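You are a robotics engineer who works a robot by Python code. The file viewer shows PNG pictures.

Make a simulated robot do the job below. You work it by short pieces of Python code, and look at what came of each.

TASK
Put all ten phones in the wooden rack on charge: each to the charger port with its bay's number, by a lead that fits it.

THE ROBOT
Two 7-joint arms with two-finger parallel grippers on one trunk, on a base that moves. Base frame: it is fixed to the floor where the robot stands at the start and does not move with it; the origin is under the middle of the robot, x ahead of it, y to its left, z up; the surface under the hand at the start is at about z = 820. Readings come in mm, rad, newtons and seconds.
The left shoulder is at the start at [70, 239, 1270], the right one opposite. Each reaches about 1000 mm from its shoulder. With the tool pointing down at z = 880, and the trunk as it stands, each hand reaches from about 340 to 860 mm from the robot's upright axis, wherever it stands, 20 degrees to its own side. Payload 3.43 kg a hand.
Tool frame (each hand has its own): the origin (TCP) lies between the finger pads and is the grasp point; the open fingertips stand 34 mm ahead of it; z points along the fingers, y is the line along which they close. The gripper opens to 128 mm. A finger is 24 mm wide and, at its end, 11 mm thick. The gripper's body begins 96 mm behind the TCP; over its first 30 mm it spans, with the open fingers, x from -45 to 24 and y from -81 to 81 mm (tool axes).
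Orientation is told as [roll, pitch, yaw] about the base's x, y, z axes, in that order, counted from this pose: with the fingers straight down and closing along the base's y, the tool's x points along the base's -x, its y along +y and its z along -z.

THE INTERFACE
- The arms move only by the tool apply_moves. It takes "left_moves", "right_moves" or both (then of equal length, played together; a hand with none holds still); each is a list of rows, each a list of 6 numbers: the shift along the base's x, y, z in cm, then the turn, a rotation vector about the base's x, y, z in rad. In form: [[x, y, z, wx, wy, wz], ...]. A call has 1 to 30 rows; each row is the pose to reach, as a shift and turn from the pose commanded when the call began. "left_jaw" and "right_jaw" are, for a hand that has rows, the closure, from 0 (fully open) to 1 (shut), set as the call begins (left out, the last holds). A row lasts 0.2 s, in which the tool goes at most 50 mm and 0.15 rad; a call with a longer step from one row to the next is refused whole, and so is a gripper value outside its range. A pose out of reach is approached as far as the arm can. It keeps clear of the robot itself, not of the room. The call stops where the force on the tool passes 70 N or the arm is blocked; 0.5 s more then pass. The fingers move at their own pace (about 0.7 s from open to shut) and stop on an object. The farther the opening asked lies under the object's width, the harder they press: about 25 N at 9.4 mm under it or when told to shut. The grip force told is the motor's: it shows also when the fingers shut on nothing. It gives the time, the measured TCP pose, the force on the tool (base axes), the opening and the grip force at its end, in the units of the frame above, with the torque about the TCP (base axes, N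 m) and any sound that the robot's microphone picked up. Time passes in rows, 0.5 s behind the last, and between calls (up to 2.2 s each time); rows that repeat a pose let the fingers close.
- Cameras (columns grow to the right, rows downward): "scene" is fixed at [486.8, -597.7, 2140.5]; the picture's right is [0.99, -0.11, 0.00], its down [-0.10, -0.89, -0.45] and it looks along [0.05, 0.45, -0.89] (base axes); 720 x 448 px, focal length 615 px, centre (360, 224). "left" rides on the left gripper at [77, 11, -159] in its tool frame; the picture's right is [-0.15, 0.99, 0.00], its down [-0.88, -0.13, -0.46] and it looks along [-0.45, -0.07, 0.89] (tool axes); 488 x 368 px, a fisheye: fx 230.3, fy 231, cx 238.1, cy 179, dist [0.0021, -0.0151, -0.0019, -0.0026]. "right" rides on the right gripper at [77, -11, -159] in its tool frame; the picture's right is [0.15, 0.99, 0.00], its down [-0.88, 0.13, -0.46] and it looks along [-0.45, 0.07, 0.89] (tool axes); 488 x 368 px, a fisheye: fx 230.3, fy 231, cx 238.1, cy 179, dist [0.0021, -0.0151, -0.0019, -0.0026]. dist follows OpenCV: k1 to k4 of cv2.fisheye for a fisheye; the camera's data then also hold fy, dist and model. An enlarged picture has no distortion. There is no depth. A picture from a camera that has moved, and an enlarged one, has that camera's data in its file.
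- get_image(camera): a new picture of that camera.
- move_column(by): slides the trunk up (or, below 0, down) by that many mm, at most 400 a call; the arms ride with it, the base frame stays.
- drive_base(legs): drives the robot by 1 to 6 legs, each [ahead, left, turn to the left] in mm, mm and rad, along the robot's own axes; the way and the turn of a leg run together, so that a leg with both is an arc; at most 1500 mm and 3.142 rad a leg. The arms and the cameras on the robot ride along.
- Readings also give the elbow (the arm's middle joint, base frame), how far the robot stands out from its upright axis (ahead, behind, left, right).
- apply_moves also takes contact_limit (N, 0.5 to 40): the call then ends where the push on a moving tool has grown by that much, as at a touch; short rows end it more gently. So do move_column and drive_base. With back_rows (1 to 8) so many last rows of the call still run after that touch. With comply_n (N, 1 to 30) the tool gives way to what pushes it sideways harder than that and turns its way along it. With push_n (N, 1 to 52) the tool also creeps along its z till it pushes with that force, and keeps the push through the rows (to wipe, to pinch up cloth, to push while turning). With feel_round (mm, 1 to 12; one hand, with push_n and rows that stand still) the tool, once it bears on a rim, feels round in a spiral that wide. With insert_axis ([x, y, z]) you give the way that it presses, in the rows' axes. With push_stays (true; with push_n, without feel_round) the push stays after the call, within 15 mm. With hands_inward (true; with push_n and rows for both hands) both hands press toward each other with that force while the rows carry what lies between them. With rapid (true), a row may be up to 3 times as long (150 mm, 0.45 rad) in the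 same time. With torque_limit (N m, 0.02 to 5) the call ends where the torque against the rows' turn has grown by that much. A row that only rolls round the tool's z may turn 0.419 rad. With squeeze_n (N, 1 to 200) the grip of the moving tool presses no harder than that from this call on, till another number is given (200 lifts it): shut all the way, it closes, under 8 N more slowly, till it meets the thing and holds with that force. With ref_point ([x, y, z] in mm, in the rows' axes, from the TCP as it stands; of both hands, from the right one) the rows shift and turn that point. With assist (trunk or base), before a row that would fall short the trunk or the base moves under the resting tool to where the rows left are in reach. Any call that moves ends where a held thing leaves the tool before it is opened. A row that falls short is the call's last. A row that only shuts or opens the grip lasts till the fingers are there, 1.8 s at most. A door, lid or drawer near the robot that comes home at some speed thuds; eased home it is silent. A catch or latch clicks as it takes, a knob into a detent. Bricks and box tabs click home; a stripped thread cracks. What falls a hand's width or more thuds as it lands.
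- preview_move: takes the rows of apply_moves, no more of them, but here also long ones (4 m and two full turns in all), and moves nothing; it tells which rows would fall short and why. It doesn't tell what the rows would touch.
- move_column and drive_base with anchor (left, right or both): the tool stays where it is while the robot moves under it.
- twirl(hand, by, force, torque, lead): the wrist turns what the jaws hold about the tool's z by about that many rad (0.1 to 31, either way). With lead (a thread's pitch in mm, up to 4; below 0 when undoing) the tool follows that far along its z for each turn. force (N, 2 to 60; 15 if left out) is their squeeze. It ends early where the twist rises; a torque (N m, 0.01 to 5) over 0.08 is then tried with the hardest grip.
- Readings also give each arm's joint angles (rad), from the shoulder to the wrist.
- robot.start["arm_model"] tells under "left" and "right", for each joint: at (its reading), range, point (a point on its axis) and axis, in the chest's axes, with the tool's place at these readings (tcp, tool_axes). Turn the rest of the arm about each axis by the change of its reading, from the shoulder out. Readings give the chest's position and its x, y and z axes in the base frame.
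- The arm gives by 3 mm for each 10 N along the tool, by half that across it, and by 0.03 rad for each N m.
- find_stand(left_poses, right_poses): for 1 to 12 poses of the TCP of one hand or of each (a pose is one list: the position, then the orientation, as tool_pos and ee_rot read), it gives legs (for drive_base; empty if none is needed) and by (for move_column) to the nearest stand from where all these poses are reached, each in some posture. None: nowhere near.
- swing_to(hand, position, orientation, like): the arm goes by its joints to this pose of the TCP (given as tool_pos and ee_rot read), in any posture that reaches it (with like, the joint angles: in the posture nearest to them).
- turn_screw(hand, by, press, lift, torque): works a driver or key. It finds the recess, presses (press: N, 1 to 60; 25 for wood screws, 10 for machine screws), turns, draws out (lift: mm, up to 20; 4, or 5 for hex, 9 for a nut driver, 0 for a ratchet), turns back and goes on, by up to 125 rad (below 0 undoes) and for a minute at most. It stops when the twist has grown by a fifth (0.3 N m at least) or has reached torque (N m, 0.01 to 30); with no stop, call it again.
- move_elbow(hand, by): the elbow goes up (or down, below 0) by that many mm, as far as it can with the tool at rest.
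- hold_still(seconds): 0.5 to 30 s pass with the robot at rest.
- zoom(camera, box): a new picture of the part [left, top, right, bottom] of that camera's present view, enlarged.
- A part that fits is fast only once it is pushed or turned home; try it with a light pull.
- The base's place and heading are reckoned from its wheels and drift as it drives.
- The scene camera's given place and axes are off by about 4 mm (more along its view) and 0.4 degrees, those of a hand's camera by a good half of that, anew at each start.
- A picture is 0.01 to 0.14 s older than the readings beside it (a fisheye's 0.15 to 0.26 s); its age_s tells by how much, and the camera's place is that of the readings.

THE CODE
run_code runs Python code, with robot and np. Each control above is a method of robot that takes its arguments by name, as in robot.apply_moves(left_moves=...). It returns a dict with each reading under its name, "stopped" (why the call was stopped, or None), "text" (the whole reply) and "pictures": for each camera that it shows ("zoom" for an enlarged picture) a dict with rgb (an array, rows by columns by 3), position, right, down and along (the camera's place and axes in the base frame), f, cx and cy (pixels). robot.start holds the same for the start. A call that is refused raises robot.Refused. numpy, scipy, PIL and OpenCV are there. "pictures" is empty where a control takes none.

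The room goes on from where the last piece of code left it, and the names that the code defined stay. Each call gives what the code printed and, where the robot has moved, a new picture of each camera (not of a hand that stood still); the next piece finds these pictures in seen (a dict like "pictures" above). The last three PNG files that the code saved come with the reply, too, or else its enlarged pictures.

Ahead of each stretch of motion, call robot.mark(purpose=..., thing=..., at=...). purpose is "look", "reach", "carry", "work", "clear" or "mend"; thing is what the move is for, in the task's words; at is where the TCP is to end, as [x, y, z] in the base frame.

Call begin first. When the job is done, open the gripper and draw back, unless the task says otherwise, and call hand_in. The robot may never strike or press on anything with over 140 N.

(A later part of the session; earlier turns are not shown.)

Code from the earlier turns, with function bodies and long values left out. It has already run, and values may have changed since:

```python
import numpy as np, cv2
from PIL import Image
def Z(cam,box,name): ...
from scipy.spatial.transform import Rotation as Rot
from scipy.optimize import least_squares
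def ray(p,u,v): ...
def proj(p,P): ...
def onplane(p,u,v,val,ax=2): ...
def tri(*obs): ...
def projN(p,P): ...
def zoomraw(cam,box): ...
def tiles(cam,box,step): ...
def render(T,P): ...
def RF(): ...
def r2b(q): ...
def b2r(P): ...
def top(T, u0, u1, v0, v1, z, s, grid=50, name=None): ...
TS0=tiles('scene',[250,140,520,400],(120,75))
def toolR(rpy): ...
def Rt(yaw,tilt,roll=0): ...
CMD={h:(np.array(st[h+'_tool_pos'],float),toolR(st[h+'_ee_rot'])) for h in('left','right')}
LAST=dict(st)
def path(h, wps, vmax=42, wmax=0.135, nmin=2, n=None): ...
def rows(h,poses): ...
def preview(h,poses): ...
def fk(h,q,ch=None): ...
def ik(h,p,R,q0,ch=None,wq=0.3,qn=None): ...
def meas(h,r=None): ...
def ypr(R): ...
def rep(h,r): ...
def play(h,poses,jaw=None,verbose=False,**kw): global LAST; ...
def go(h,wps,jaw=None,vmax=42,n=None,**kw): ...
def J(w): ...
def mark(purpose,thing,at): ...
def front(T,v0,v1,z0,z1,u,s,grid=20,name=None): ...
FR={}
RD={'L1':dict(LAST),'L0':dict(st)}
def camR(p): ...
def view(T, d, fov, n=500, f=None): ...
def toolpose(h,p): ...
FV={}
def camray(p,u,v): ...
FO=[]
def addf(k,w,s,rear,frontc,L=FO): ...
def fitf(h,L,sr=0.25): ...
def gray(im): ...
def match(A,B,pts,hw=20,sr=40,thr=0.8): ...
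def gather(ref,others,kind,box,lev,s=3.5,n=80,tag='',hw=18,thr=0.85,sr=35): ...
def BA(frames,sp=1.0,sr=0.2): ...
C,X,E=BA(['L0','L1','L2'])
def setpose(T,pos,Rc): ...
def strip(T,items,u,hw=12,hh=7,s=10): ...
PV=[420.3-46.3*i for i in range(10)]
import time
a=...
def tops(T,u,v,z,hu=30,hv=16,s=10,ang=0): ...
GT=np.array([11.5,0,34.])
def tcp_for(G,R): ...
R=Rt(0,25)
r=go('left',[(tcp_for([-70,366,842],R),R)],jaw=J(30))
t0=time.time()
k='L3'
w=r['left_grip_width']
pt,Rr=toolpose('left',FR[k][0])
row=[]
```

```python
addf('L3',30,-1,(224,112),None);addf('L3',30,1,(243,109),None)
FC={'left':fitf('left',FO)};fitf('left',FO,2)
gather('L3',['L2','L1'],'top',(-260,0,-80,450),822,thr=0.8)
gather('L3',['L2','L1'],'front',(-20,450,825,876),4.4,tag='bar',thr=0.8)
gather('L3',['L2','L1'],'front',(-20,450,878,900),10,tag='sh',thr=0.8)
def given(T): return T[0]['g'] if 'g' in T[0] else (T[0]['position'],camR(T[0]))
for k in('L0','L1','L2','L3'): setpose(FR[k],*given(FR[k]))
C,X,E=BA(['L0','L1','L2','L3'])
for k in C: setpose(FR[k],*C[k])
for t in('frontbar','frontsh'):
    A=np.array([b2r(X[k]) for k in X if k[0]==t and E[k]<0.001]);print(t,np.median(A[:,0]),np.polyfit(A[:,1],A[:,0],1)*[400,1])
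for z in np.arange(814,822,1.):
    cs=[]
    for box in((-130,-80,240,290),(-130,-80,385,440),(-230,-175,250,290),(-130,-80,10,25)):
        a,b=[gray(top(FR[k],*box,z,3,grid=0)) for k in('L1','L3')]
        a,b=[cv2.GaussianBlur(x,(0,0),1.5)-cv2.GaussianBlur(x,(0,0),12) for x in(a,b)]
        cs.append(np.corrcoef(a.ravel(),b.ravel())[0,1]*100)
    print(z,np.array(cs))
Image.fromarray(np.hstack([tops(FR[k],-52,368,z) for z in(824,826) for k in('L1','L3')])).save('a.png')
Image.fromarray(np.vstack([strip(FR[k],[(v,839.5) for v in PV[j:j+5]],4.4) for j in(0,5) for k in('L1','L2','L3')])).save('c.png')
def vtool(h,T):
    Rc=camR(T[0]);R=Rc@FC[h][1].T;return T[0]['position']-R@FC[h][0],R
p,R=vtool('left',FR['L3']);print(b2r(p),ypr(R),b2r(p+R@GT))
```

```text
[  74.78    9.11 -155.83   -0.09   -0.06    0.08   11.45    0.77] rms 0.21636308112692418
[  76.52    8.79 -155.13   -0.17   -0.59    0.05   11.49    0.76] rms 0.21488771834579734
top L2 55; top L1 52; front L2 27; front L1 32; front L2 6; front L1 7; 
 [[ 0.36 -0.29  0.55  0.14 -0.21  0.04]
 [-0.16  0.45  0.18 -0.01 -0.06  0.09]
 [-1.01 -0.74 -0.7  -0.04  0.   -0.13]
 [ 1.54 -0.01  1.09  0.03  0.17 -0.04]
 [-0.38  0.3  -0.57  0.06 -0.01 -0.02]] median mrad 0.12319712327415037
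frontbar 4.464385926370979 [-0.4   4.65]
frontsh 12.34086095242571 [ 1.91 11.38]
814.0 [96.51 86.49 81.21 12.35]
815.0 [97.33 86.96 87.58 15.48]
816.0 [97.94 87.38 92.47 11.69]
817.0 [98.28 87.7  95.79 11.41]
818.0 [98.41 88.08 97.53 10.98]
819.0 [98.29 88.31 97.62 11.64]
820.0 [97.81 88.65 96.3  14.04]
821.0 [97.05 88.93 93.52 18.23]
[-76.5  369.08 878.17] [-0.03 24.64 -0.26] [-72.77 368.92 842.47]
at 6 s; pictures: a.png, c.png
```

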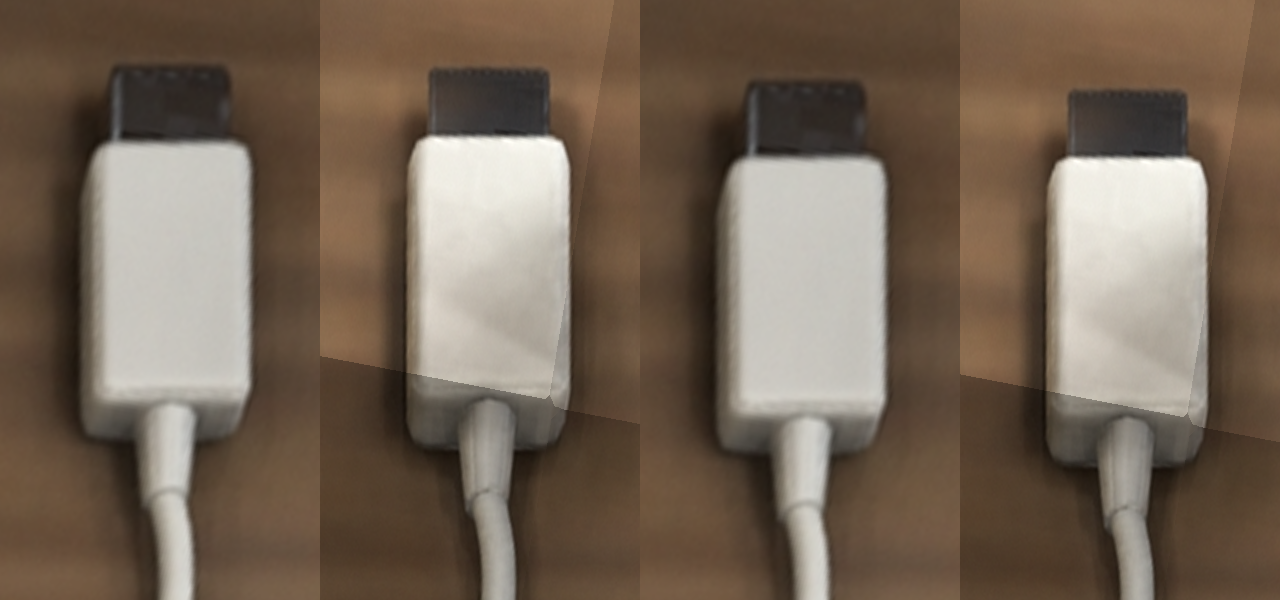

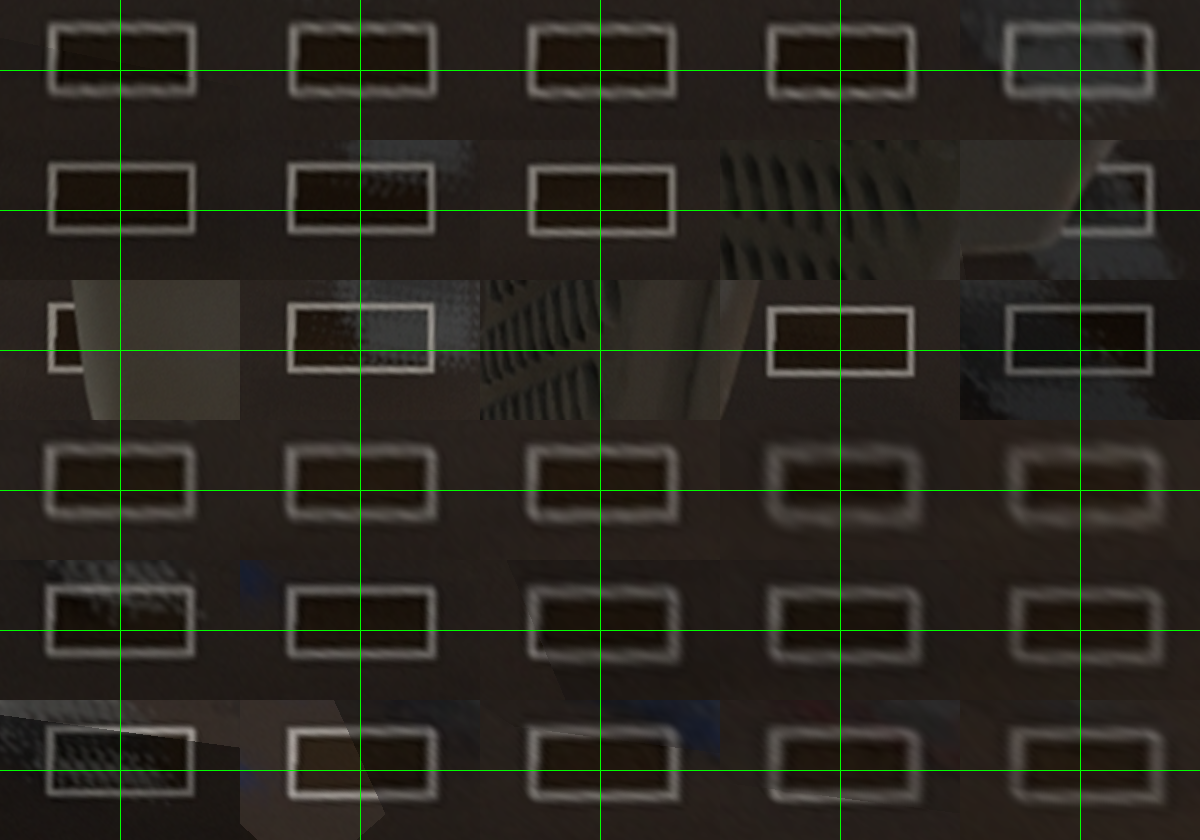

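```python
ZT=818.3;UB=4.55
PV=[420.2-46.34*i for i in range(10)];PZ=[840.6-0.065*i for i in range(10)]
LM=[]
def addlm(name,k,u,v,z,hv,hz,tv=None,tz=None):
    t=gray(front(FR[k],(tv or v)-hv,(tv or v)+hv,(tz or z)-hz,(tz or z)+hz,u,5,grid=0));LM.append((name,np.array([u,v,z]),hv,hz,t))
for i in range(10):
    addlm('d%d'%(i+1),['L2','L2','L2','L3','L3','L3','L3','L3','L2','L2'][i],UB,PV[i],858.6,8 if i<9 else 13,10)
    addlm('p%d'%(i+1),'L2',UB,PV[i],PZ[i],10,6,PV[2],PZ[2])
BV=[397.2-92.7*i for i in range(5)]
for n,k in((2,'L2'),(4,'L2'),(6,'L3'),(8,'L2'),(10,'L2')): addlm('l%d'%n,k,10,BV[n//2-1],888.5,9 if n<10 else 12,9)
for n,k in((1,'L1'),(3,'L1'),(7,'L1'),(9,'L1')): addlm('l%d'%n,k,10,BV[n//2],968,9,9)
Image.fromarray(np.hstack([np.pad(l[4],((0,100-l[4].shape[0]),(0,2))) for l in LM if l[0][0]!='p']+[np.pad(LM[1][4],((0,40),(0,0)))]).astype(np.uint8)).save('a.png')
BIAS={'left':np.zeros(3),'right':np.zeros(3)}
def localize(h,T,thr=0.8,verbose=True):
    p0,R0c=given(T);R0c=R0c@DROT[h];p0=p0+BIAS[h]
    setpose(T,p0,R0c)
    for sr,first in((9,True),(2,False)):
        obs=[]
        for name,c,hv,hz,t in LM:
            if np.linalg.norm(r2b(c)-p0)>480: continue
            im=gray(front(T,c[1]-hv-sr,c[1]+hv+sr,c[2]-hz-sr,c[2]+hz+sr,c[0],5,grid=0))
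            if (im==0).mean()>0.3: continue
            cc=cv2.matchTemplate(im,t,cv2.TM_CCOEFF_NORMED);_,m,_,(a,b)=cv2.minMaxLoc(cc)
            if m<thr or a==0 or b==0 or a==cc.shape[1]-1 or b==cc.shape[0]-1: continue
            da=(cc[b,a-1]-cc[b,a+1])/(2*(cc[b,a-1]-2*m+cc[b,a+1]));db=(cc[b-1,a]-cc[b+1,a])/(2*(cc[b-1,a]-2*m+cc[b+1,a]))
            P=r2b(c+[0,-((a+da)/5-sr),-((b+db)/5-sr)]);d=P-T[0]['position']
            obs.append((name,r2b(c),camR(T[0]).T@d/np.linalg.norm(d)))
        if len(obs)<2: print('few landmarks',len(obs));return False
        Pw=np.array([o[1] for o in obs]);D=np.array([o[2] for o in obs])
        def res(x):
            Rc=Rot.from_rotvec(np.radians(x[3:])).as_matrix()@R0c;v=Pw-p0-x[:3];v/=np.linalg.norm(v,axis=1,keepdims=True);return v-D@Rc.T
        x=np.zeros(6)
        for sc in(0.004,0.0005):
            def f(x):
                e=res(x)/sc;n=np.linalg.norm(e,axis=1,keepdims=True);e=e*np.sqrt(np.log1p(n**2))/np.maximum(n,1e-9)
                return np.r_[e.ravel(),x[:3]/2.,x[3:]/0.2]
            x=least_squares(f,x).x
        setpose(T,p0+x[:3],Rot.from_rotvec(np.radians(x[3:])).as_matrix()@R0c)
    e=np.linalg.norm(res(x),axis=1)*1e3
    if verbose: print('loc',len(obs),'dx',x[:3]@RF(),'drot',x[3:]@RF(),'med mrad %.2f'%np.median(e),[o[0] for o,ee in zip(obs,e) if ee<1])
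    return True
DROT={'left':Rot.from_rotvec(np.radians([0.14,-0.21,0.04])).as_matrix(),'right':np.eye(3)}
import copy
Tt=copy.deepcopy(FR['L3']);localize('left',Tt);print(Tt[0]['position']-FR['L3'][0]['position'])
def line(h,deltas):
    p,R=CMD[h];return [(p+RF()@np.array(d,float),R) for d in deltas]
p,R=vtool('left',FR['L3']);G=b2r(p+R@GT)
d=np.array([-62.7,367.3,824.5])-G
ds=[d*f for f in(0.25,0.5,0.75,1)]+[d+[0,0,-0.7*i] for i in range(1,14)]
r=play('left',line('left',ds),contact_limit=3)
```

```text
loc 18 dx [-0.24  0.41 -0.94] drot [0.07 0.04 0.02] med mrad 0.19 ['d2', 'p2', 'd4', 'p4', 'd5', 'p5', 'd6', 'd7', 'p7', 'd8', 'p8', 'd9', 'p9', 'd10', 'p10', 'l6', 'l8', 'l10']
[-0.14 -0.11  0.18]
time_s: 9.0
left_tool_pos: [720.6, 72.8, 855.6]
left_ee_rot: [0.001, -0.435, -0.259]
left_wrist_force: [0.0, -0.3, 0.7]
left_torque: [-0.01, 0.03, -0.04]
left_grip_width: 30.0
left_grasp_force: 0.1
left_joint angles: [1.161, 0.419, -1.468, 1.527, 0.853, -1.206, 0.925]
left_elbow: [443.4, 385.1, 1113.5]
right_tool_pos: [464.6, -355.7, 1093.7]
right_ee_rot: [0.001, 0.001, -0.001]
right_wrist_force: [-0.4, 0.4, -0.3]
right_torque: [0.02, -0.01, 0.01]
right_grip_width: 128.1
right_grasp_force: 0.0
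right_joint angles: [-0.651, 2.164, 0.565, 2.204, -1.281, 1.166, -2.22]
right_elbow: [246.5, -585.5, 1456.7]
left joints allow a turn about the tool's z of: [4.363, -2.967]
trunk travel left (down, up): [-752.0, 188.0]
robot x, y, heading: [0.6, 2.9, 0.003]
stands out: [750.0, 299.0, 457.0, 674.0]
chest position: [5.2, -1.2, 1271.7]
chest axes: [[1.0, 0.0, -0.0039], [0.0, 1.0, 0.0011], [0.0039, -0.0011, 1.0]]
stopped in row 14 (left hand): the force on the tool changed by as much as was asked; the commanded pose now lies on the row's line, as far along as the tool got
left t=9.0 stop: stopped in row 14 (left hand): the force on the tool changed by as much as was asked; the commanded pose now lies on the row's line, as far along as the tool got | tcp(r) [-64.22 365.64 855.6 ] ypr [ 0.16 24.92  0.06] | err [-0.35  1.26  4.99] [0.05 0.08 0.18] | F(r) [ 0.08 -0.29  0.7 ] w 30.0 gf 0.1
at 9 s; pictures: scene, left, a.png
```

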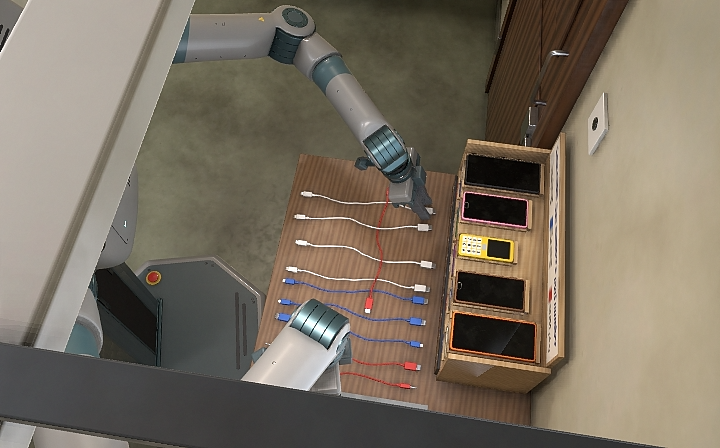

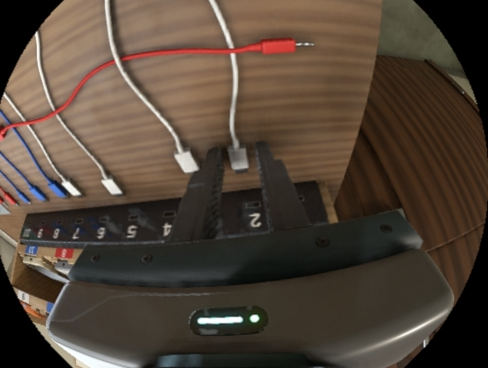

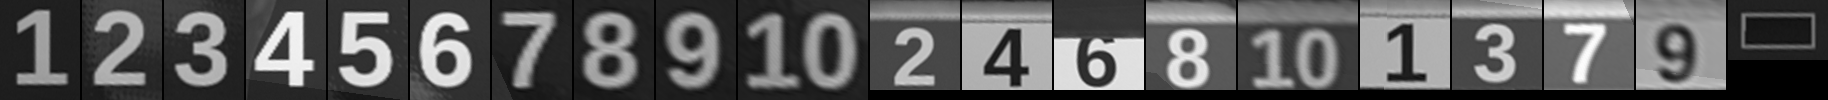

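```python
LM=[l for l in LM if l[0]!='l6']
def shot(h,name=None,box=(20,100,440,240),loc=True):
    T=tiles(h,list(box),(80,80));setpose(T,*given(T))
    if loc: localize(h,T)
    else: setpose(T,given(T)[0]+BIAS[h],given(T)[1]@DROT[h])
    if name: FR[name]=T;RD[name]=dict(LAST)
    if h in FC:
        p,R=vtool(h,T);print('vision tcp',b2r(p),'ypr',ypr(R),'G',b2r(p+R@GT),'| vis-meas',(p-meas(h)[0])@RF())
    return T
T=shot('left','L4')
Image.fromarray(np.hstack([tops(T,-52,368,z,hv=30) for z in(826.3,818.3)])).save('a.png')
```

```text
loc 6 dx [ 0.62  0.04 -2.17] drot [0.12 0.04 0.05] med mrad 0.18 ['d2', 'd8', 'p8', 'd9', 'p9', 'p10']
vision tcp [-67.17 367.35 855.85] ypr [ 0.07 24.62 -0.23] G [-63.46 367.22 820.15] | vis-meas [-2.95  1.72  0.25]
at 9 s; pictures: a.png
```

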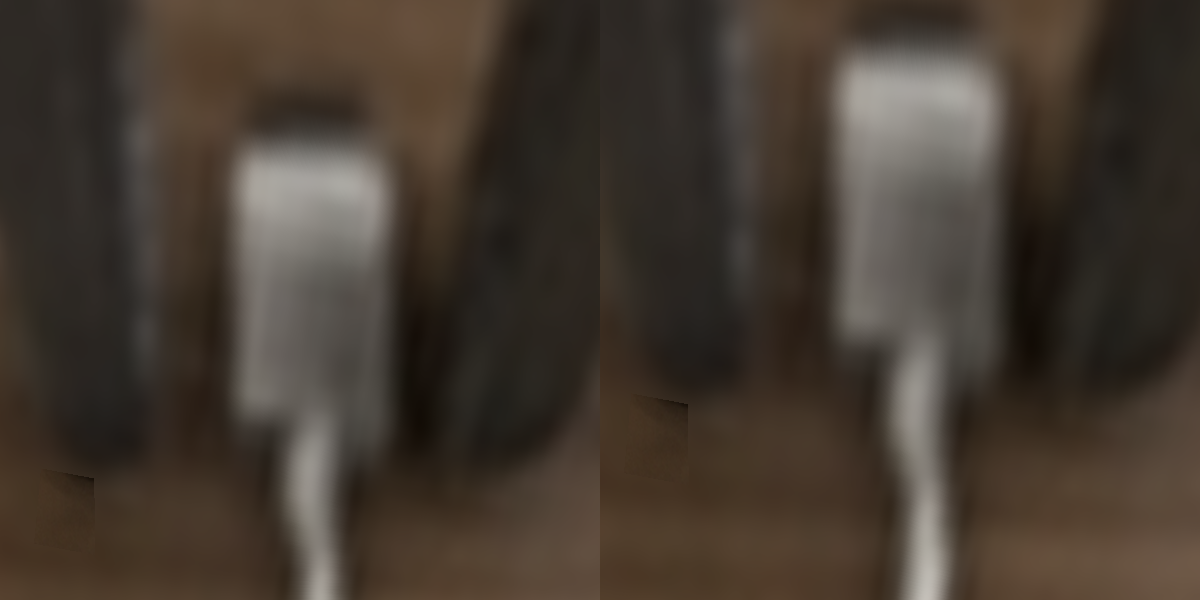

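```python
print([round(p['f']) for p in T])
def render(T,P):
    out=np.zeros(P.shape[:2]+(3,),np.uint8);best=np.full(P.shape[:2],-1e9)
    for p in T:
        uv=projN(p,P).astype(np.float32);h,w=p['rgb'].shape[:2]
        m=np.minimum(np.minimum(uv[...,0],w-1-uv[...,0]),np.minimum(uv[...,1],h-1-uv[...,1]))
        if not (m>1).any(): continue
        im=cv2.remap(p['rgb'],uv[...,0]-0.5,uv[...,1]-0.5,cv2.INTER_CUBIC)
        sc=p['f']*(1+np.minimum(m,200)/1000)
        k=(m>1)&(sc>best)&(im.sum(-1)>0)&((P-p['position'])@p['along']>0);out[k]=im[k];best[k]=sc[k]
    return out
localize('left',T);p,R=vtool('left',T);print('G',b2r(p+R@GT),ypr(R))
Image.fromarray(np.hstack([tops(T,-52,368,z,hv=30) for z in(826.3,818.3)])).save('a.png')
```

```text
[559, 991, 1286, 1315, 1076, 669, 192, 582, 1011, 1300, 1331, 1096, 693, 114, 263, 824, 1057, 1093, 913, 498, 267]
loc 18 dx [ 0.61  0.72 -2.17] drot [ 0.09  0.03 -0.01] med mrad 0.24 ['d2', 'p2', 'd4', 'p4', 'd5', 'p5', 'd6', 'p6', 'd7', 'p7', 'd8', 'p8', 'd9', 'p9', 'd10', 'p10', 'l8', 'l10']
G [-63.46 367.67 820.19] [ 0.02 24.63 -0.27]
at 9 s; pictures: a.png
```

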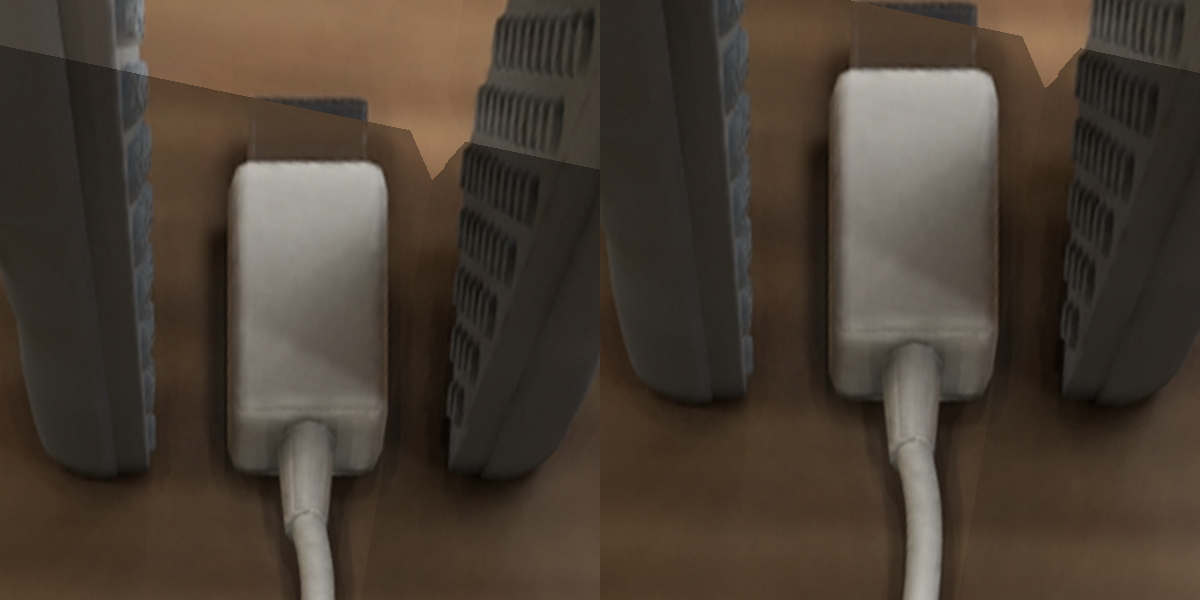

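```python
OFF={'left':RF()@np.array([-0.35,1.26,-0.5]),'right':np.zeros(3)}
CMD['left']=(meas('left')[0]-OFF['left'],Rt(0,25))
def play(h,poses,jaw=None,verbose=False,**kw):
    global LAST
    while poses:
        part,poses=poses[:30],poses[30:]
        a={h+'_moves':rows(h,part)}
        if jaw is not None:a[h+'_jaw']=float(jaw)
        c0=CMD[h]
        r=robot.apply_moves(**a,**kw);LAST=r
        CMD[h]=(np.array(part[-1][0]),part[-1][1])
        if verbose: print(r['text'])
        else:
            ex=[l for l in r['text'].split('\n') if not l.startswith(('time_s','left_','right_','left joints','right joints','trunk travel','robot x','stands out','chest'))]
            if ex: print('>>',' | '.join(ex))
        rep(h,r)
        if r['stopped'] or 'push_n' in kw:
            same=Rot.from_matrix(c0[1]@part[-1][1].T).magnitude()<1e-3
            CMD[h]=(meas(h,r)[0]-OFF[h],c0[1] if same else meas(h,r)[1])
            if r['stopped']: break
        elif np.linalg.norm(r[h+'_wrist_force'])<2.5: OFF[h]=meas(h,r)[0]-CMD[h][0]
    return r
def rep(h,r):
    p,R=meas(h,r);pc,Rc=CMD[h]
    print(h,'t=%.1f'%r['time_s'],'tcp',b2r(p),'ypr',ypr(R),'err',(p-pc)@RF(),'F',np.array(r[h+'_wrist_force'])@RF(),'w',r[h+'_grip_width'],'gf',r[h+'_grasp_force'])
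r=play('left',line('left',[[0,-0.4,0.3]]*3),jaw=1)
T=shot('left','L5')
Image.fromarray(np.hstack([tops(T,-47,368,z,hv=20) for z in(826.3,824.55,822.3)])).save('a.png')
```

```text
left t=10.0 tcp [-63.91 364.48 856.5 ] ypr [ 0.16 24.81  0.11] err [-0.04  0.5   0.1 ] F [-0.44  0.09  0.3 ] w 14.8 gf 25.0
loc 18 dx [-0.24  0.6  -1.1 ] drot [0.1  0.03 0.01] med mrad 0.19 ['d1', 'p1', 'd4', 'p4', 'd5', 'p5', 'd6', 'p6', 'd7', 'p7', 'd8', 'p8', 'd9', 'p9', 'd10', 'p10', 'l8', 'l10']
vision tcp [-66.92 367.36 855.8 ] ypr [-0.01 24.61 -0.22] G [-63.22 367.23 820.09] | vis-meas [-3.01  2.89 -0.7 ]
at 10 s; pictures: scene, left, a.png
```

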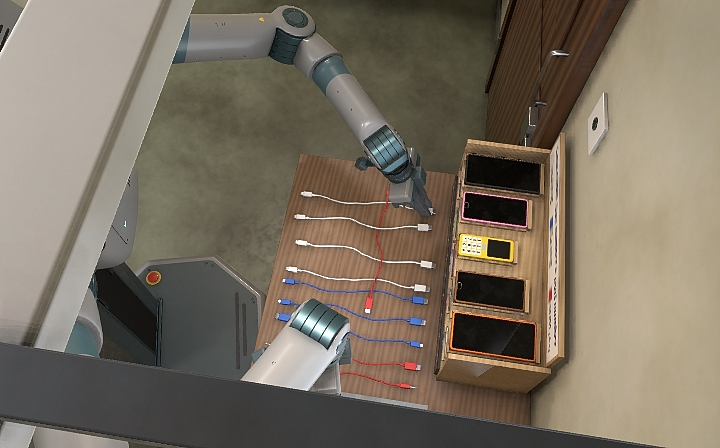

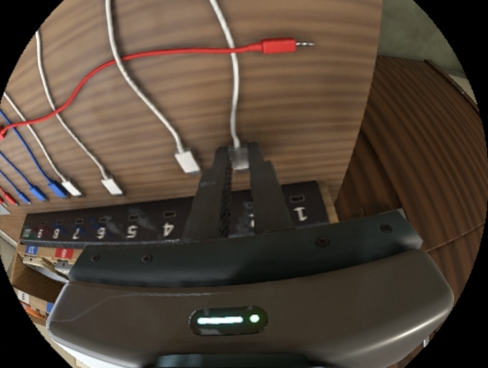

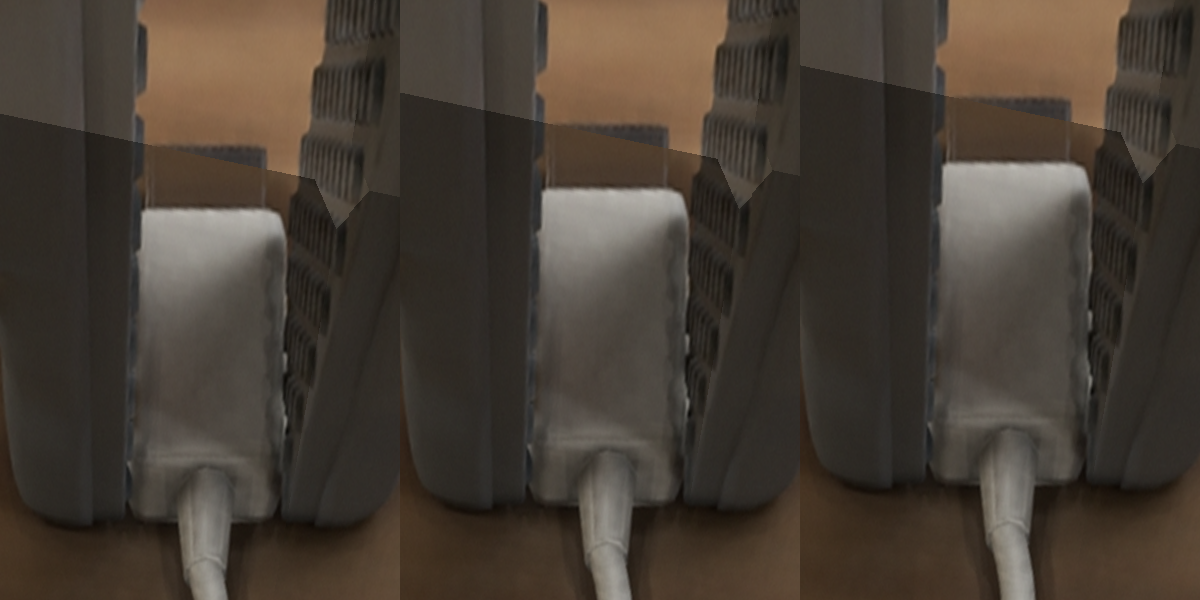

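```python
PL={}
def setplug(h,T,tip,yaw=0):
    p,R=vtool(h,T);Rp=RF()@Rot.from_euler('z',yaw,degrees=True).as_matrix()
    PL[h]=(R.T@(r2b(tip)-p),R.T@Rp);print('tip in tool',PL[h][0])
def plugpose(h,T):
    p,R=vtool(h,T);Rp=RF().T@R@PL[h][1]
    return b2r(p+R@PL[h][0]),Rp
def plugview(h,T,zs,hu=22,hv=14,s=12,uc=-14):
    # view in the held plug's own frame (tip at 0); green marks: expected tip and axis
    p,R=vtool(h,T);o=p+R@PL[h][0];A=R@PL[h][1];out=[]
    for z in zs:
        vs=hv-(np.arange(int(2*hv*s))+.5)/s;us=uc+hu-(np.arange(int(2*hu*s))+.5)/s
        V,U=np.meshgrid(vs,us);im=render(T,o+np.stack([U,V,np.full_like(U,z)],-1)@A.T).copy()
        H,W=im.shape[:2]
        for u in range(-40,10,5):
            y=int((uc+hu-u)*s);cv2.line(im,(0,y),(25 if u==0 else 8,y),(0,255,0),1);cv2.line(im,(W-(25 if u==0 else 8),y),(W,y),(0,255,0),1)
        y=int((uc+hu)*s);cv2.circle(im,(W//2,y),2,(0,255,0),-1);cv2.line(im,(W//2,0),(W//2,20),(0,255,0),1);cv2.line(im,(W//2,H-20),(W//2,H),(0,255,0),1)
        out.append(im)
    return np.hstack(out)
def center(h):  # one sharp tile right over the fingertips
    p=zoomraw(h,[198,125,278,205]);p['f']+=0.0;return p
setplug('left',T,[-29.5,367.25,822.3])
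ref=plugview('left',T,[2.25,4])
tip,Rp=plugpose('left',T)
d=np.array([UB-3.5,PV[0],PZ[0]])-tip
p,R=CMD['left']
mark('carry','big plug of the first white lead to port 1',p+RF()@d)
r=go('left',[(p+RF()@[d[0]*0.2,d[1]*0.25,d[2]*0.9],R),(p+RF()@(d+[-9,-2,0]),R),(p+RF()@d,R)],vmax=16)
def shot(h,name=None,box=(20,120,440,250),loc=True):
    T=[]
    for y in([135,190] if box[1]>100 else [5,65,135,190]):
        for x in(20,80,140,198,258,318,378): T.append(zoomraw(h,[x,y,x+80,y+80]))
    T.append(zoomraw(h,[198,105,278,185]));T.append(zoomraw(h,[140,105,220,185]));T.append(zoomraw(h,[258,105,338,185]))
    c=zoomraw(h,[200,128,276,204]);T.append(c)
    setpose(T,*given(T))
    if not(loc and localize(h,T)): setpose(T,given(T)[0]+BIAS[h],given(T)[1]@DROT[h])
    if name: FR[name]=T;RD[name]=dict(LAST)
    if h in FC:
        p,R=vtool(h,T);print('vision tcp',b2r(p),'ypr',ypr(R),'G',b2r(p+R@GT),'| vis-cmd',(p-CMD[h][0])@RF())
    return T
T=shot('left','L6');tip,Rp=plugpose('left',T);print('tip',tip,Rot.from_matrix(Rp).as_rotvec(degrees=True))
Image.fromarray(np.hstack([ref,plugview('left',T,[2.25,4])])).save('a.png')
front(T,PV[0]-20,PV[0]+20,820,860,UB,15,grid=5,name='b.png');
```

```text
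tip in tool [-20.07   0.07  46.03]
left t=11.7 tcp [-34.58 416.13 874.9 ] ypr [ 0.05 25.15  0.11] err [-1.26 -0.8   0.2 ] F [-1.14  0.01  0.1 ] w 14.8 gf 25.3
loc 17 dx [ 0.27  1.59 -2.03] drot [ 0.1  -0.03  0.1 ] med mrad 0.18 ['d1', 'd3', 'p3', 'd4', 'p4', 'd5', 'p5', 'd6', 'p6', 'd7', 'p7', 'd8', 'p8', 'd9', 'p9', 'l4', 'l8']
vision tcp [-37.63 418.67 875.16] ypr [-0.05 25.04 -0.15] G [-33.67 418.58 839.49] | vis-cmd [-4.31  1.75  0.46]
tip [  0.03 418.58 841.95] [ 0.06 -0.43 -0.01]
at 12 s; pictures: scene, left, a.png, b.png
```

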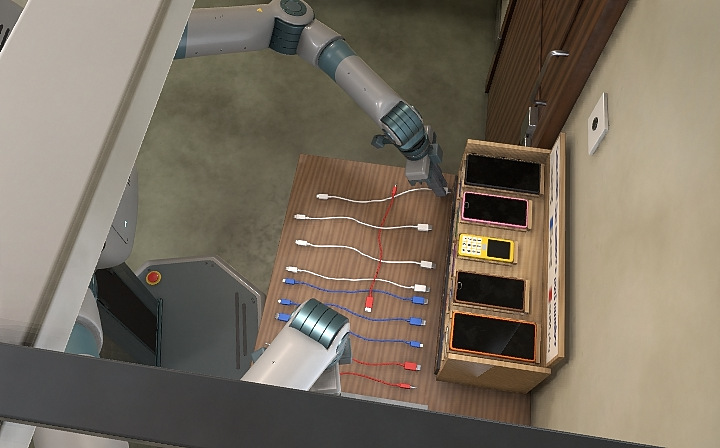

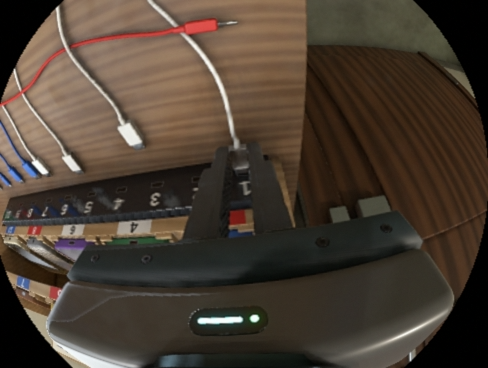

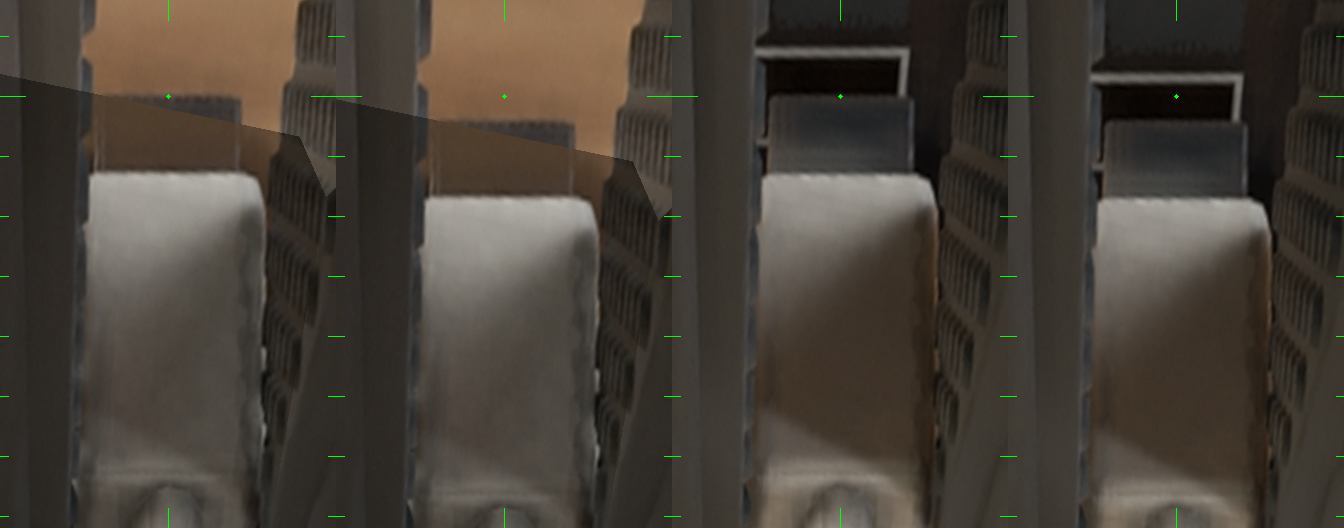

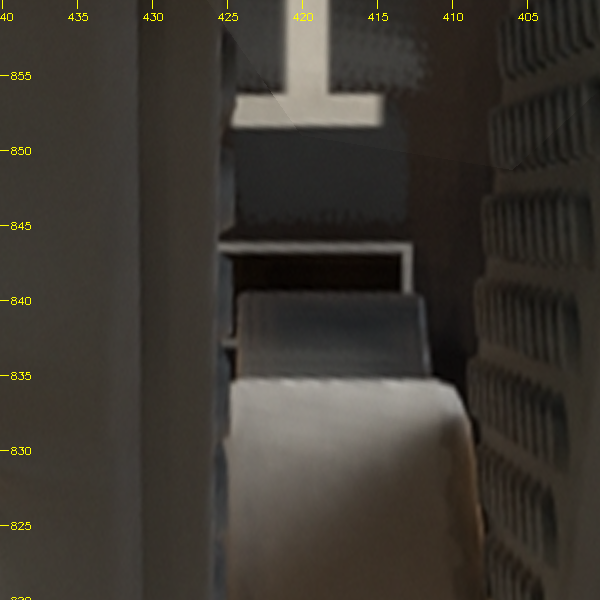

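```python
mark('work','big plug of the first white lead into port 1',CMD['left'][0]+RF()@[14,1.5,-1.6])
ds=[[0.8,1.55,-1.6],[1.6,1.55,-1.6]]+[[1.6+1.2*i,1.55,-1.6] for i in range(1,15)]
r=play('left',line('left',ds),contact_limit=14)
T=shot('left','L7');tip,Rp=plugpose('left',T);print('tip',tip,Rot.from_matrix(Rp).as_rotvec(degrees=True))
Image.fromarray(np.hstack([ref,plugview('left',T,[2.25,4])])).save('a.png')
```

```text
>> heard: snap | stopped in row 16 (left hand): the force on the tool changed by as much as was asked; the commanded pose now lies on the row's line, as far along as the tool got
left t=15.7 tcp [-23.19 418.46 874.1 ] ypr [-0.01 24.52 -0.  ] err [-8.27 -0.02  1.  ] F [-6.04 -0.27  2.1 ] w 14.8 gf 25.2
loc 19 dx [ 0.8  -0.26 -0.52] drot [ 0.05 -0.1   0.06] med mrad 0.22 ['d1', 'd2', 'p2', 'd3', 'p3', 'd4', 'p4', 'd5', 'p5', 'd6', 'p6', 'd7', 'p7', 'd8', 'p8', 'd9', 'p9', 'l4', 'l8']
vision tcp [-24.91 420.69 873.95] ypr [-0.18 24.42 -0.25] G [-21.33 420.53 838.24] | vis-cmd [-2.98  1.43  0.05]
tip [ 12.39 420.43 840.34] [-0.03  0.19 -0.18]
at 16 s; pictures: scene, left, a.png
```

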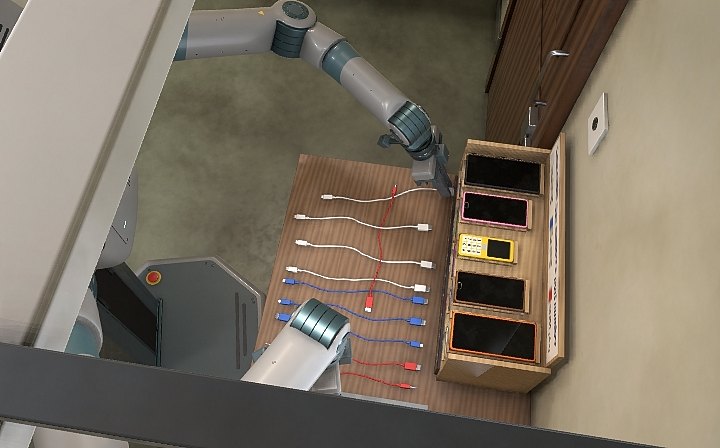

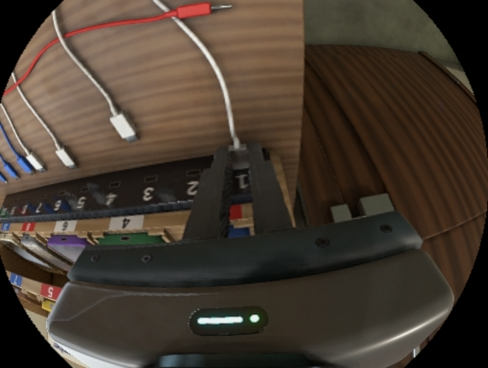

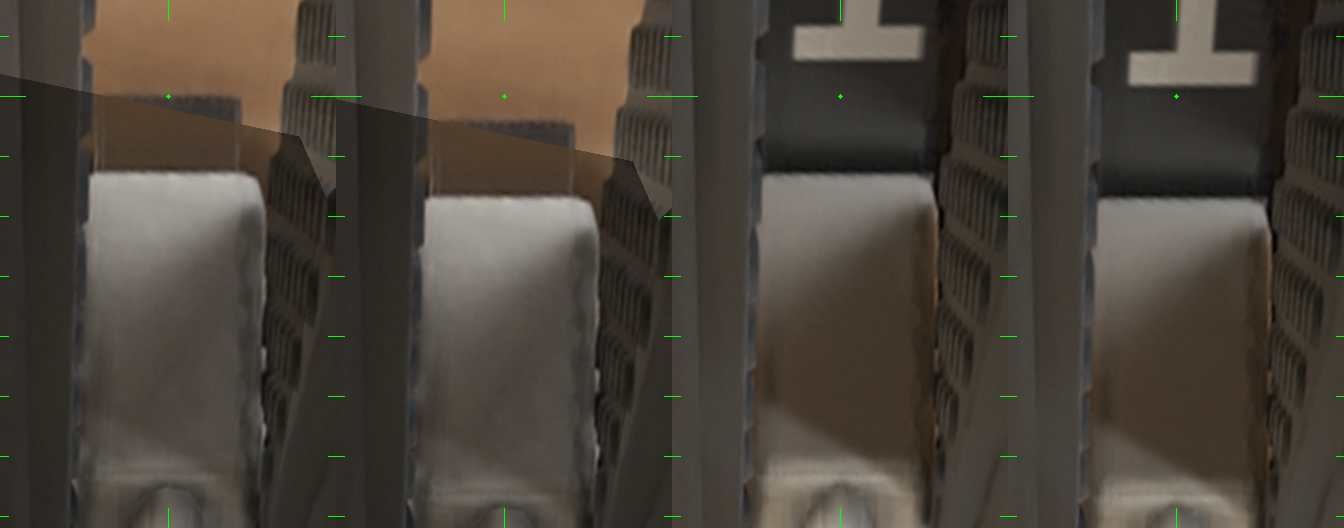

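```python
mark('work','light pull on the plug in port 1',CMD['left'][0]+RF()@[-1.8,0,0])
r=play('left',line('left',[[-1.0,0,0],[-1.8,0,0],[-1.8,0,0],[-1.8,0,0]]),verbose=True)
```

```text
time_s: 16.6
left_tool_pos: [773.6, 113.2, 873.8]
left_ee_rot: [0.002, -0.436, -0.26]
left_wrist_force: [-0.7, -0.1, 1.6]
left_mean force: [-1.54, -0.14, 0.79]
left_torque: [-0.01, 0.02, 0.01]
left_grip_width: 14.8
left_grasp_force: 25.3
left_joint angles: [1.194, 0.428, -1.421, 1.363, 0.946, -1.152, 0.735]
left_elbow: [446.8, 389.2, 1127.5]
right_tool_pos: [464.3, -355.6, 1093.9]
right_ee_rot: [0.001, -0.001, -0.003]
right_wrist_force: [-0.2, 0.6, 0.2]
right_mean force: [-0.04, 0.35, 0.24]
right_torque: [-0.01, 0.01, -0.01]
right_grip_width: 128.1
right_grasp_force: 0.2
right_joint angles: [-0.651, 2.162, 0.565, 2.206, -1.283, 1.166, -2.22]
right_elbow: [246.5, -585.5, 1456.7]
left joints allow a turn about the tool's z of: [4.014, -3.142]
trunk travel left (down, up): [-751.0, 189.0]
robot x, y, heading: [0.7, 2.9, 0.003]
stands out: [802.0, 299.0, 466.0, 673.0]
chest position: [5.0, -1.1, 1271.8]
chest axes: [[1.0, -0.0001, -0.0037], [0.0001, 1.0, 0.001], [0.0037, -0.001, 1.0]]
left t=16.6 tcp [-23.48 418.38 873.8 ] ypr [ 0.1  24.98  0.11] err [ 0.25 -0.88 -0.1 ] F [-0.65 -0.28  1.6 ] w 14.8 gf 25.3
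at 17 s; pictures: scene
```

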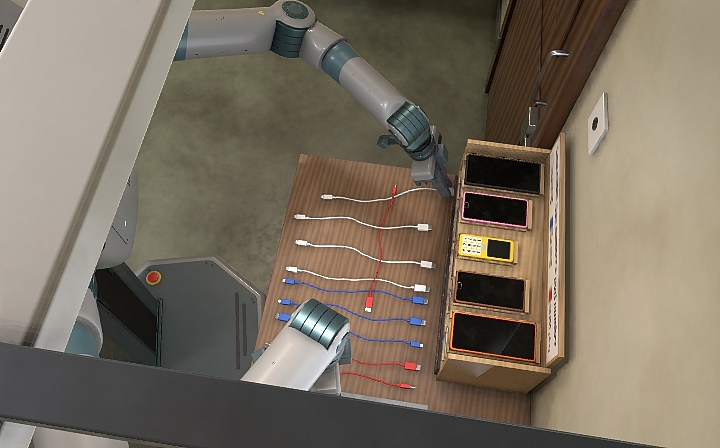

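```python
def rep(h,r):
    p,R=meas(h,r);pc,Rc=CMD[h]
    print(h,'t=%.1f'%r['time_s'],'tcp',b2r(p),'ypr',ypr(R),'err',(p-pc)@RF(),'F',np.array(r[h+'_wrist_force'])@RF(),('Fmean %s'%(np.array(r[h+'_mean force'])@RF()) if h+'_mean force' in r else ''),'w',r[h+'_grip_width'],'gf',r[h+'_grasp_force'])
r=play('left',line('left',[[-1.4,0,0]]*4))
T=shot('left');tip,Rp=plugpose('left',T);print('tip',tip)
Image.fromarray(np.hstack([plugview('left',T,[2.25,4])])).save('a.png')
top(TS:=tiles('scene',[280,160,460,330],(120,75)),-390,20,60,470,822,2,name='b.png');
```

```text
left t=17.5 tcp [-22.85 418.34 873.1 ] ypr [-0.07 25.5   0.29] err [ 2.28 -0.91 -0.8 ] F [3.97 0.24 0.7 ] Fmean [ 3.9  -0.22  1.85] w 14.8 gf 25.1
loc 19 dx [-0.17  0.77 -0.68] drot [ 0.06 -0.1   0.04] med mrad 0.21 ['d1', 'd2', 'p2', 'd3', 'p3', 'd4', 'p4', 'd5', 'p5', 'd6', 'p6', 'd7', 'p7', 'd8', 'p8', 'd9', 'p9', 'l4', 'l8']
vision tcp [-25.51 420.58 873.4 ] ypr [-0.22 25.33 -0.11] G [-21.36 420.5  837.75] | vis-cmd [-0.37  1.33 -0.5 ]
tip [ 12.33 420.41 840.38]
at 18 s; pictures: scene, a.png, b.png
```

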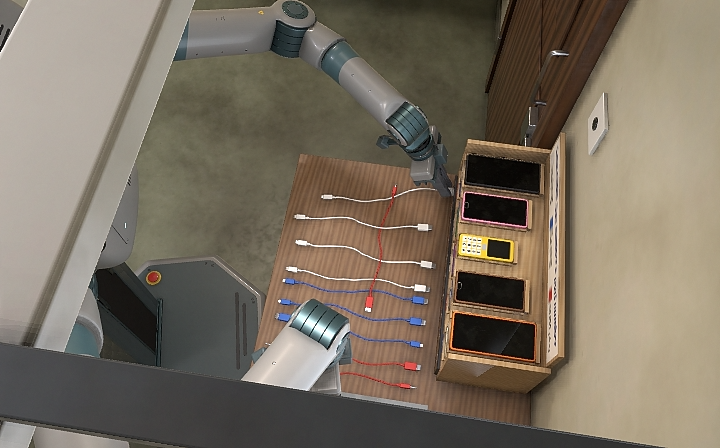

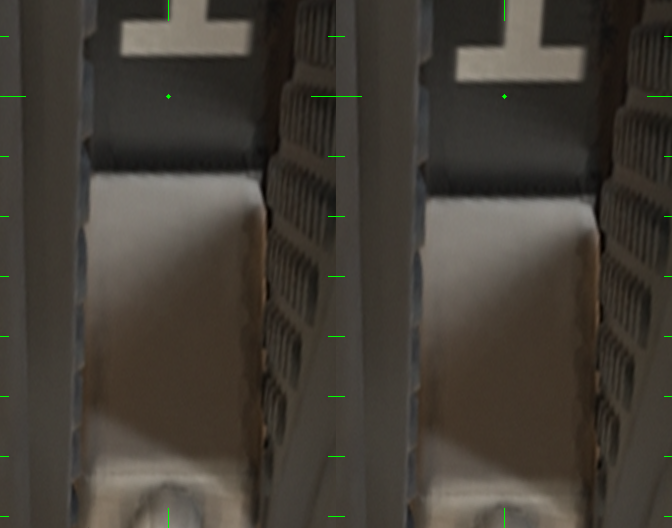

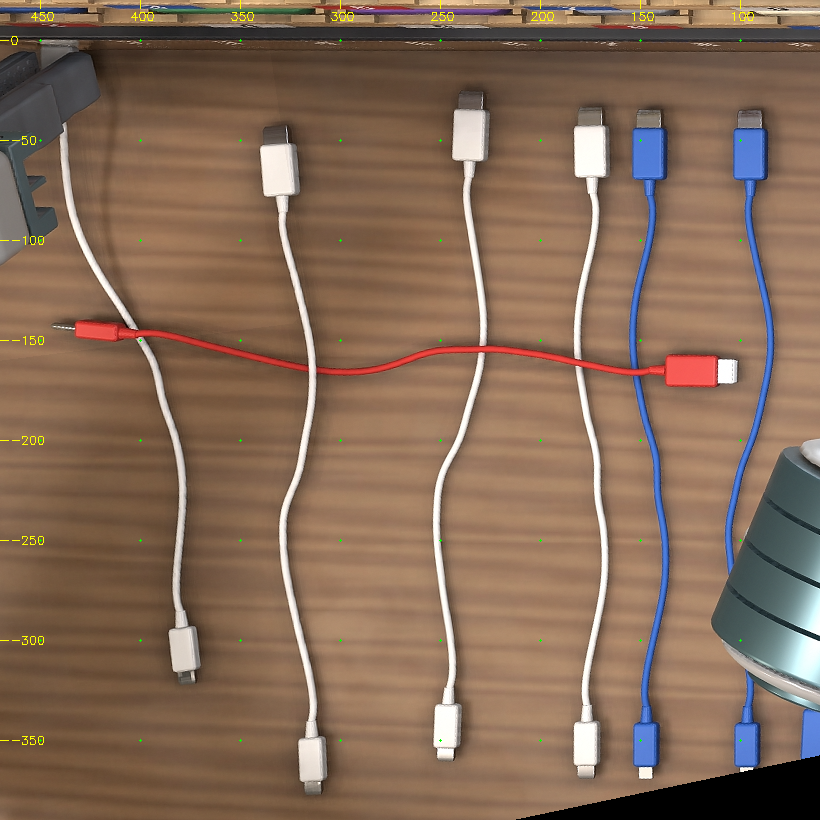

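```python
# scene camera correction from table features
s=3.5;box=(-300,0,-80,450)
A=gray(top(FR['L1'],*box,823,s,grid=0));B=gray(top(TS0,*box,823,s,grid=0))
pts=cv2.goodFeaturesToTrack(cv2.GaussianBlur(A,(0,0),1.5),80,0.02,25,blockSize=15)[:,0].astype(int)
m=match(A,B,pts,25,60,0.8);PP=lambda x,y:r2b([box[1]-(y+.5)/s,box[3]-(x+.5)/s,823])
Pw=np.array([PP(*pts[i]) for i in m]);Ps=np.array([PP(*m[i][:2]) for i in m]);p0=TS0[0]['position'];D=Ps-p0;D/=np.linalg.norm(D,axis=1,keepdims=True)
def f(x):
    v=Pw-p0-x[:3];v/=np.linalg.norm(v,axis=1,keepdims=True);return np.r_[((v-D@Rot.from_rotvec(np.radians(x[3:])).as_matrix().T)/0.0005).ravel(),x[:3]/4,x[3:]/0.4]
xs=least_squares(f,np.zeros(6),loss='soft_l1').x;print(len(m),xs,np.median(abs(f(xs)))*0.5)
SC=(p0+xs[:3],Rot.from_rotvec(np.radians(xs[3:])).as_matrix()@camR(TS0[0]))
def scene(box=(255,140,500,410)):
    T=tiles('scene',list(box),(120,75));setpose(T,*SC);return T
setpose(TS0,*SC)
DIM={'A':dict(L=26,W=16,H=8,ml=8,mw=12,mh=4.5),'R':dict(L=22,W=8,H=8,ml=14,mw=3.5,mh=3.5),'C':dict(L=22,W=12,H=7,ml=6.5,mw=8.3,mh=2.6),'M':dict(L=22,W=11,H=7,ml=6,mw=7,mh=2)}
def cmask(im,col):
    f=im.astype(np.float32)+2;r,g,b=f[...,0],f[...,1],f[...,2]
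    if col=='W': x=(b/r-0.74)/0.06;x=np.minimum(x,(f.mean(-1)-55)/10)
    if col=='B': x=(b/r-1.15)/0.15
    if col=='R': x=(0.5-g/r)/0.06
    return np.clip(x,-1,1)
def boxpts(x0,x1,w,h,c=0.0):
    P=[]
    for sx,x in((1,x0),(-1,x1)):
        for sy in(-1,1):
            for sz in(-1,1):
                P+=[[x,sy*(w/2-c),sz*(h/2-c)],[x+sx*c,sy*w/2,sz*(h/2-c)],[x+sx*c,sy*(w/2-c),sz*h/2]]
    return np.array(P)
def fitplug(T,kind,col,g,zc=None,search=6,show=True,dims=None):
    # g: (u,v,yaw) of the body's rear centre
    D=dims or DIM[kind];zc=zc or ZT+D['H']/2;s=8;hu=34;hv=26
    a=np.radians(g[2]);eu=np.array([np.cos(a),np.sin(a),0]);ev=np.array([-np.sin(a),np.cos(a),0]);c=np.array([g[0],g[1],zc])+eu*12
    im=tops(T,c[0],c[1],zc,hu,hv,s,g[2]);M=cmask(im,col);o=b2r(T[0]['position'])
    def poly(x,P):
        Rz=Rot.from_euler('z',x[2],degrees=True).as_matrix();Q=P@Rz.T+[x[0],x[1],zc];Q=o+(Q-o)*((zc-o[2])/(Q[:,2]-o[2]))[:,None]
        uv=np.c_[(hv-(Q-c)@ev)*s-.5,(hu-(Q-c)@eu)*s-.5];return cv2.convexHull(np.round(uv*16).astype(np.int32))
    Pb=boxpts(0,D['L'],D['W'],D['H'],0.8);Pm=boxpts(D['L'],D['L']+D['ml'],D['mw'],D['mh']);Ps=boxpts(-8,0,4.5,4.5,1.2)
    def sc(x):
        b=np.zeros(M.shape,np.uint8);cv2.fillConvexPoly(b,poly(x,Pb),255,cv2.LINE_AA,4);cv2.fillConvexPoly(b,poly(x,Ps),255,cv2.LINE_AA,4)
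        if col!='W': return -(b*M).sum()/255/s**2
        m=np.zeros(M.shape,np.uint8);cv2.fillConvexPoly(m,poly(x,Pm),255,cv2.LINE_AA,4);m=np.clip(m.astype(int)-b,0,255)
        return -((b*M).sum()+(m*np.clip((110-im.mean(-1))/40,-0.5,0.5)*0.5).sum())/255/s**2
    from scipy.optimize import minimize
    best=min(([g[0]+du,g[1]+dv,g[2]+da] for du in np.linspace(-search,search,7) for dv in np.linspace(-search,search,7) for da in(-10,0,10)),key=sc)
    for _ in range(2):
        best=minimize(sc,best,method='Nelder-Mead',options=dict(initial_simplex=np.vstack([best,best+np.diag([1.5,1.5,4])]),xatol=0.02,fatol=0.01)).x
    for P in(Pb,Pm): cv2.polylines(im,[poly(best,P)],True,(0,255,0),1,cv2.LINE_AA,4)
    print('plug',kind,col,best,'score',round(-sc(best)))
    return best,im
res=[fitplug(FR['L2'],'A','W',(-63,367,0)),fitplug(FR['L3'],'A','W',(-63,367,0)),fitplug(FR['L3'],'A','W',(-69,320,3)),fitplug(FR['L3'],'R','R',(-149,394,90)),fitplug(FR['L2'],'A','R',(-156,122,-92)),fitplug(FR['L2'],'A','B',(-58,138,0))]
Image.fromarray(np.vstack([np.hstack([x[1] for x in res[:3]]),np.hstack([x[1] for x in res[3:]])])).save('a.png')
```

```text
47 [-0.34 31.98 -4.47 -1.42 -0.18 -0.71] 0.851061285871535
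plug A W [-63.03 367.09  -0.32] score 523
plug A W [-62.89 367.2   -0.57] score 534
plug A W [-68.52 319.26   4.68] score 500
plug R R [-148.43  394.01   89.17] score 272
plug A R [-154.53  124.71  -92.44] score 501
plug A B [-59.61 136.3   -1.08] score 639
at 18 s; pictures: a.png
```

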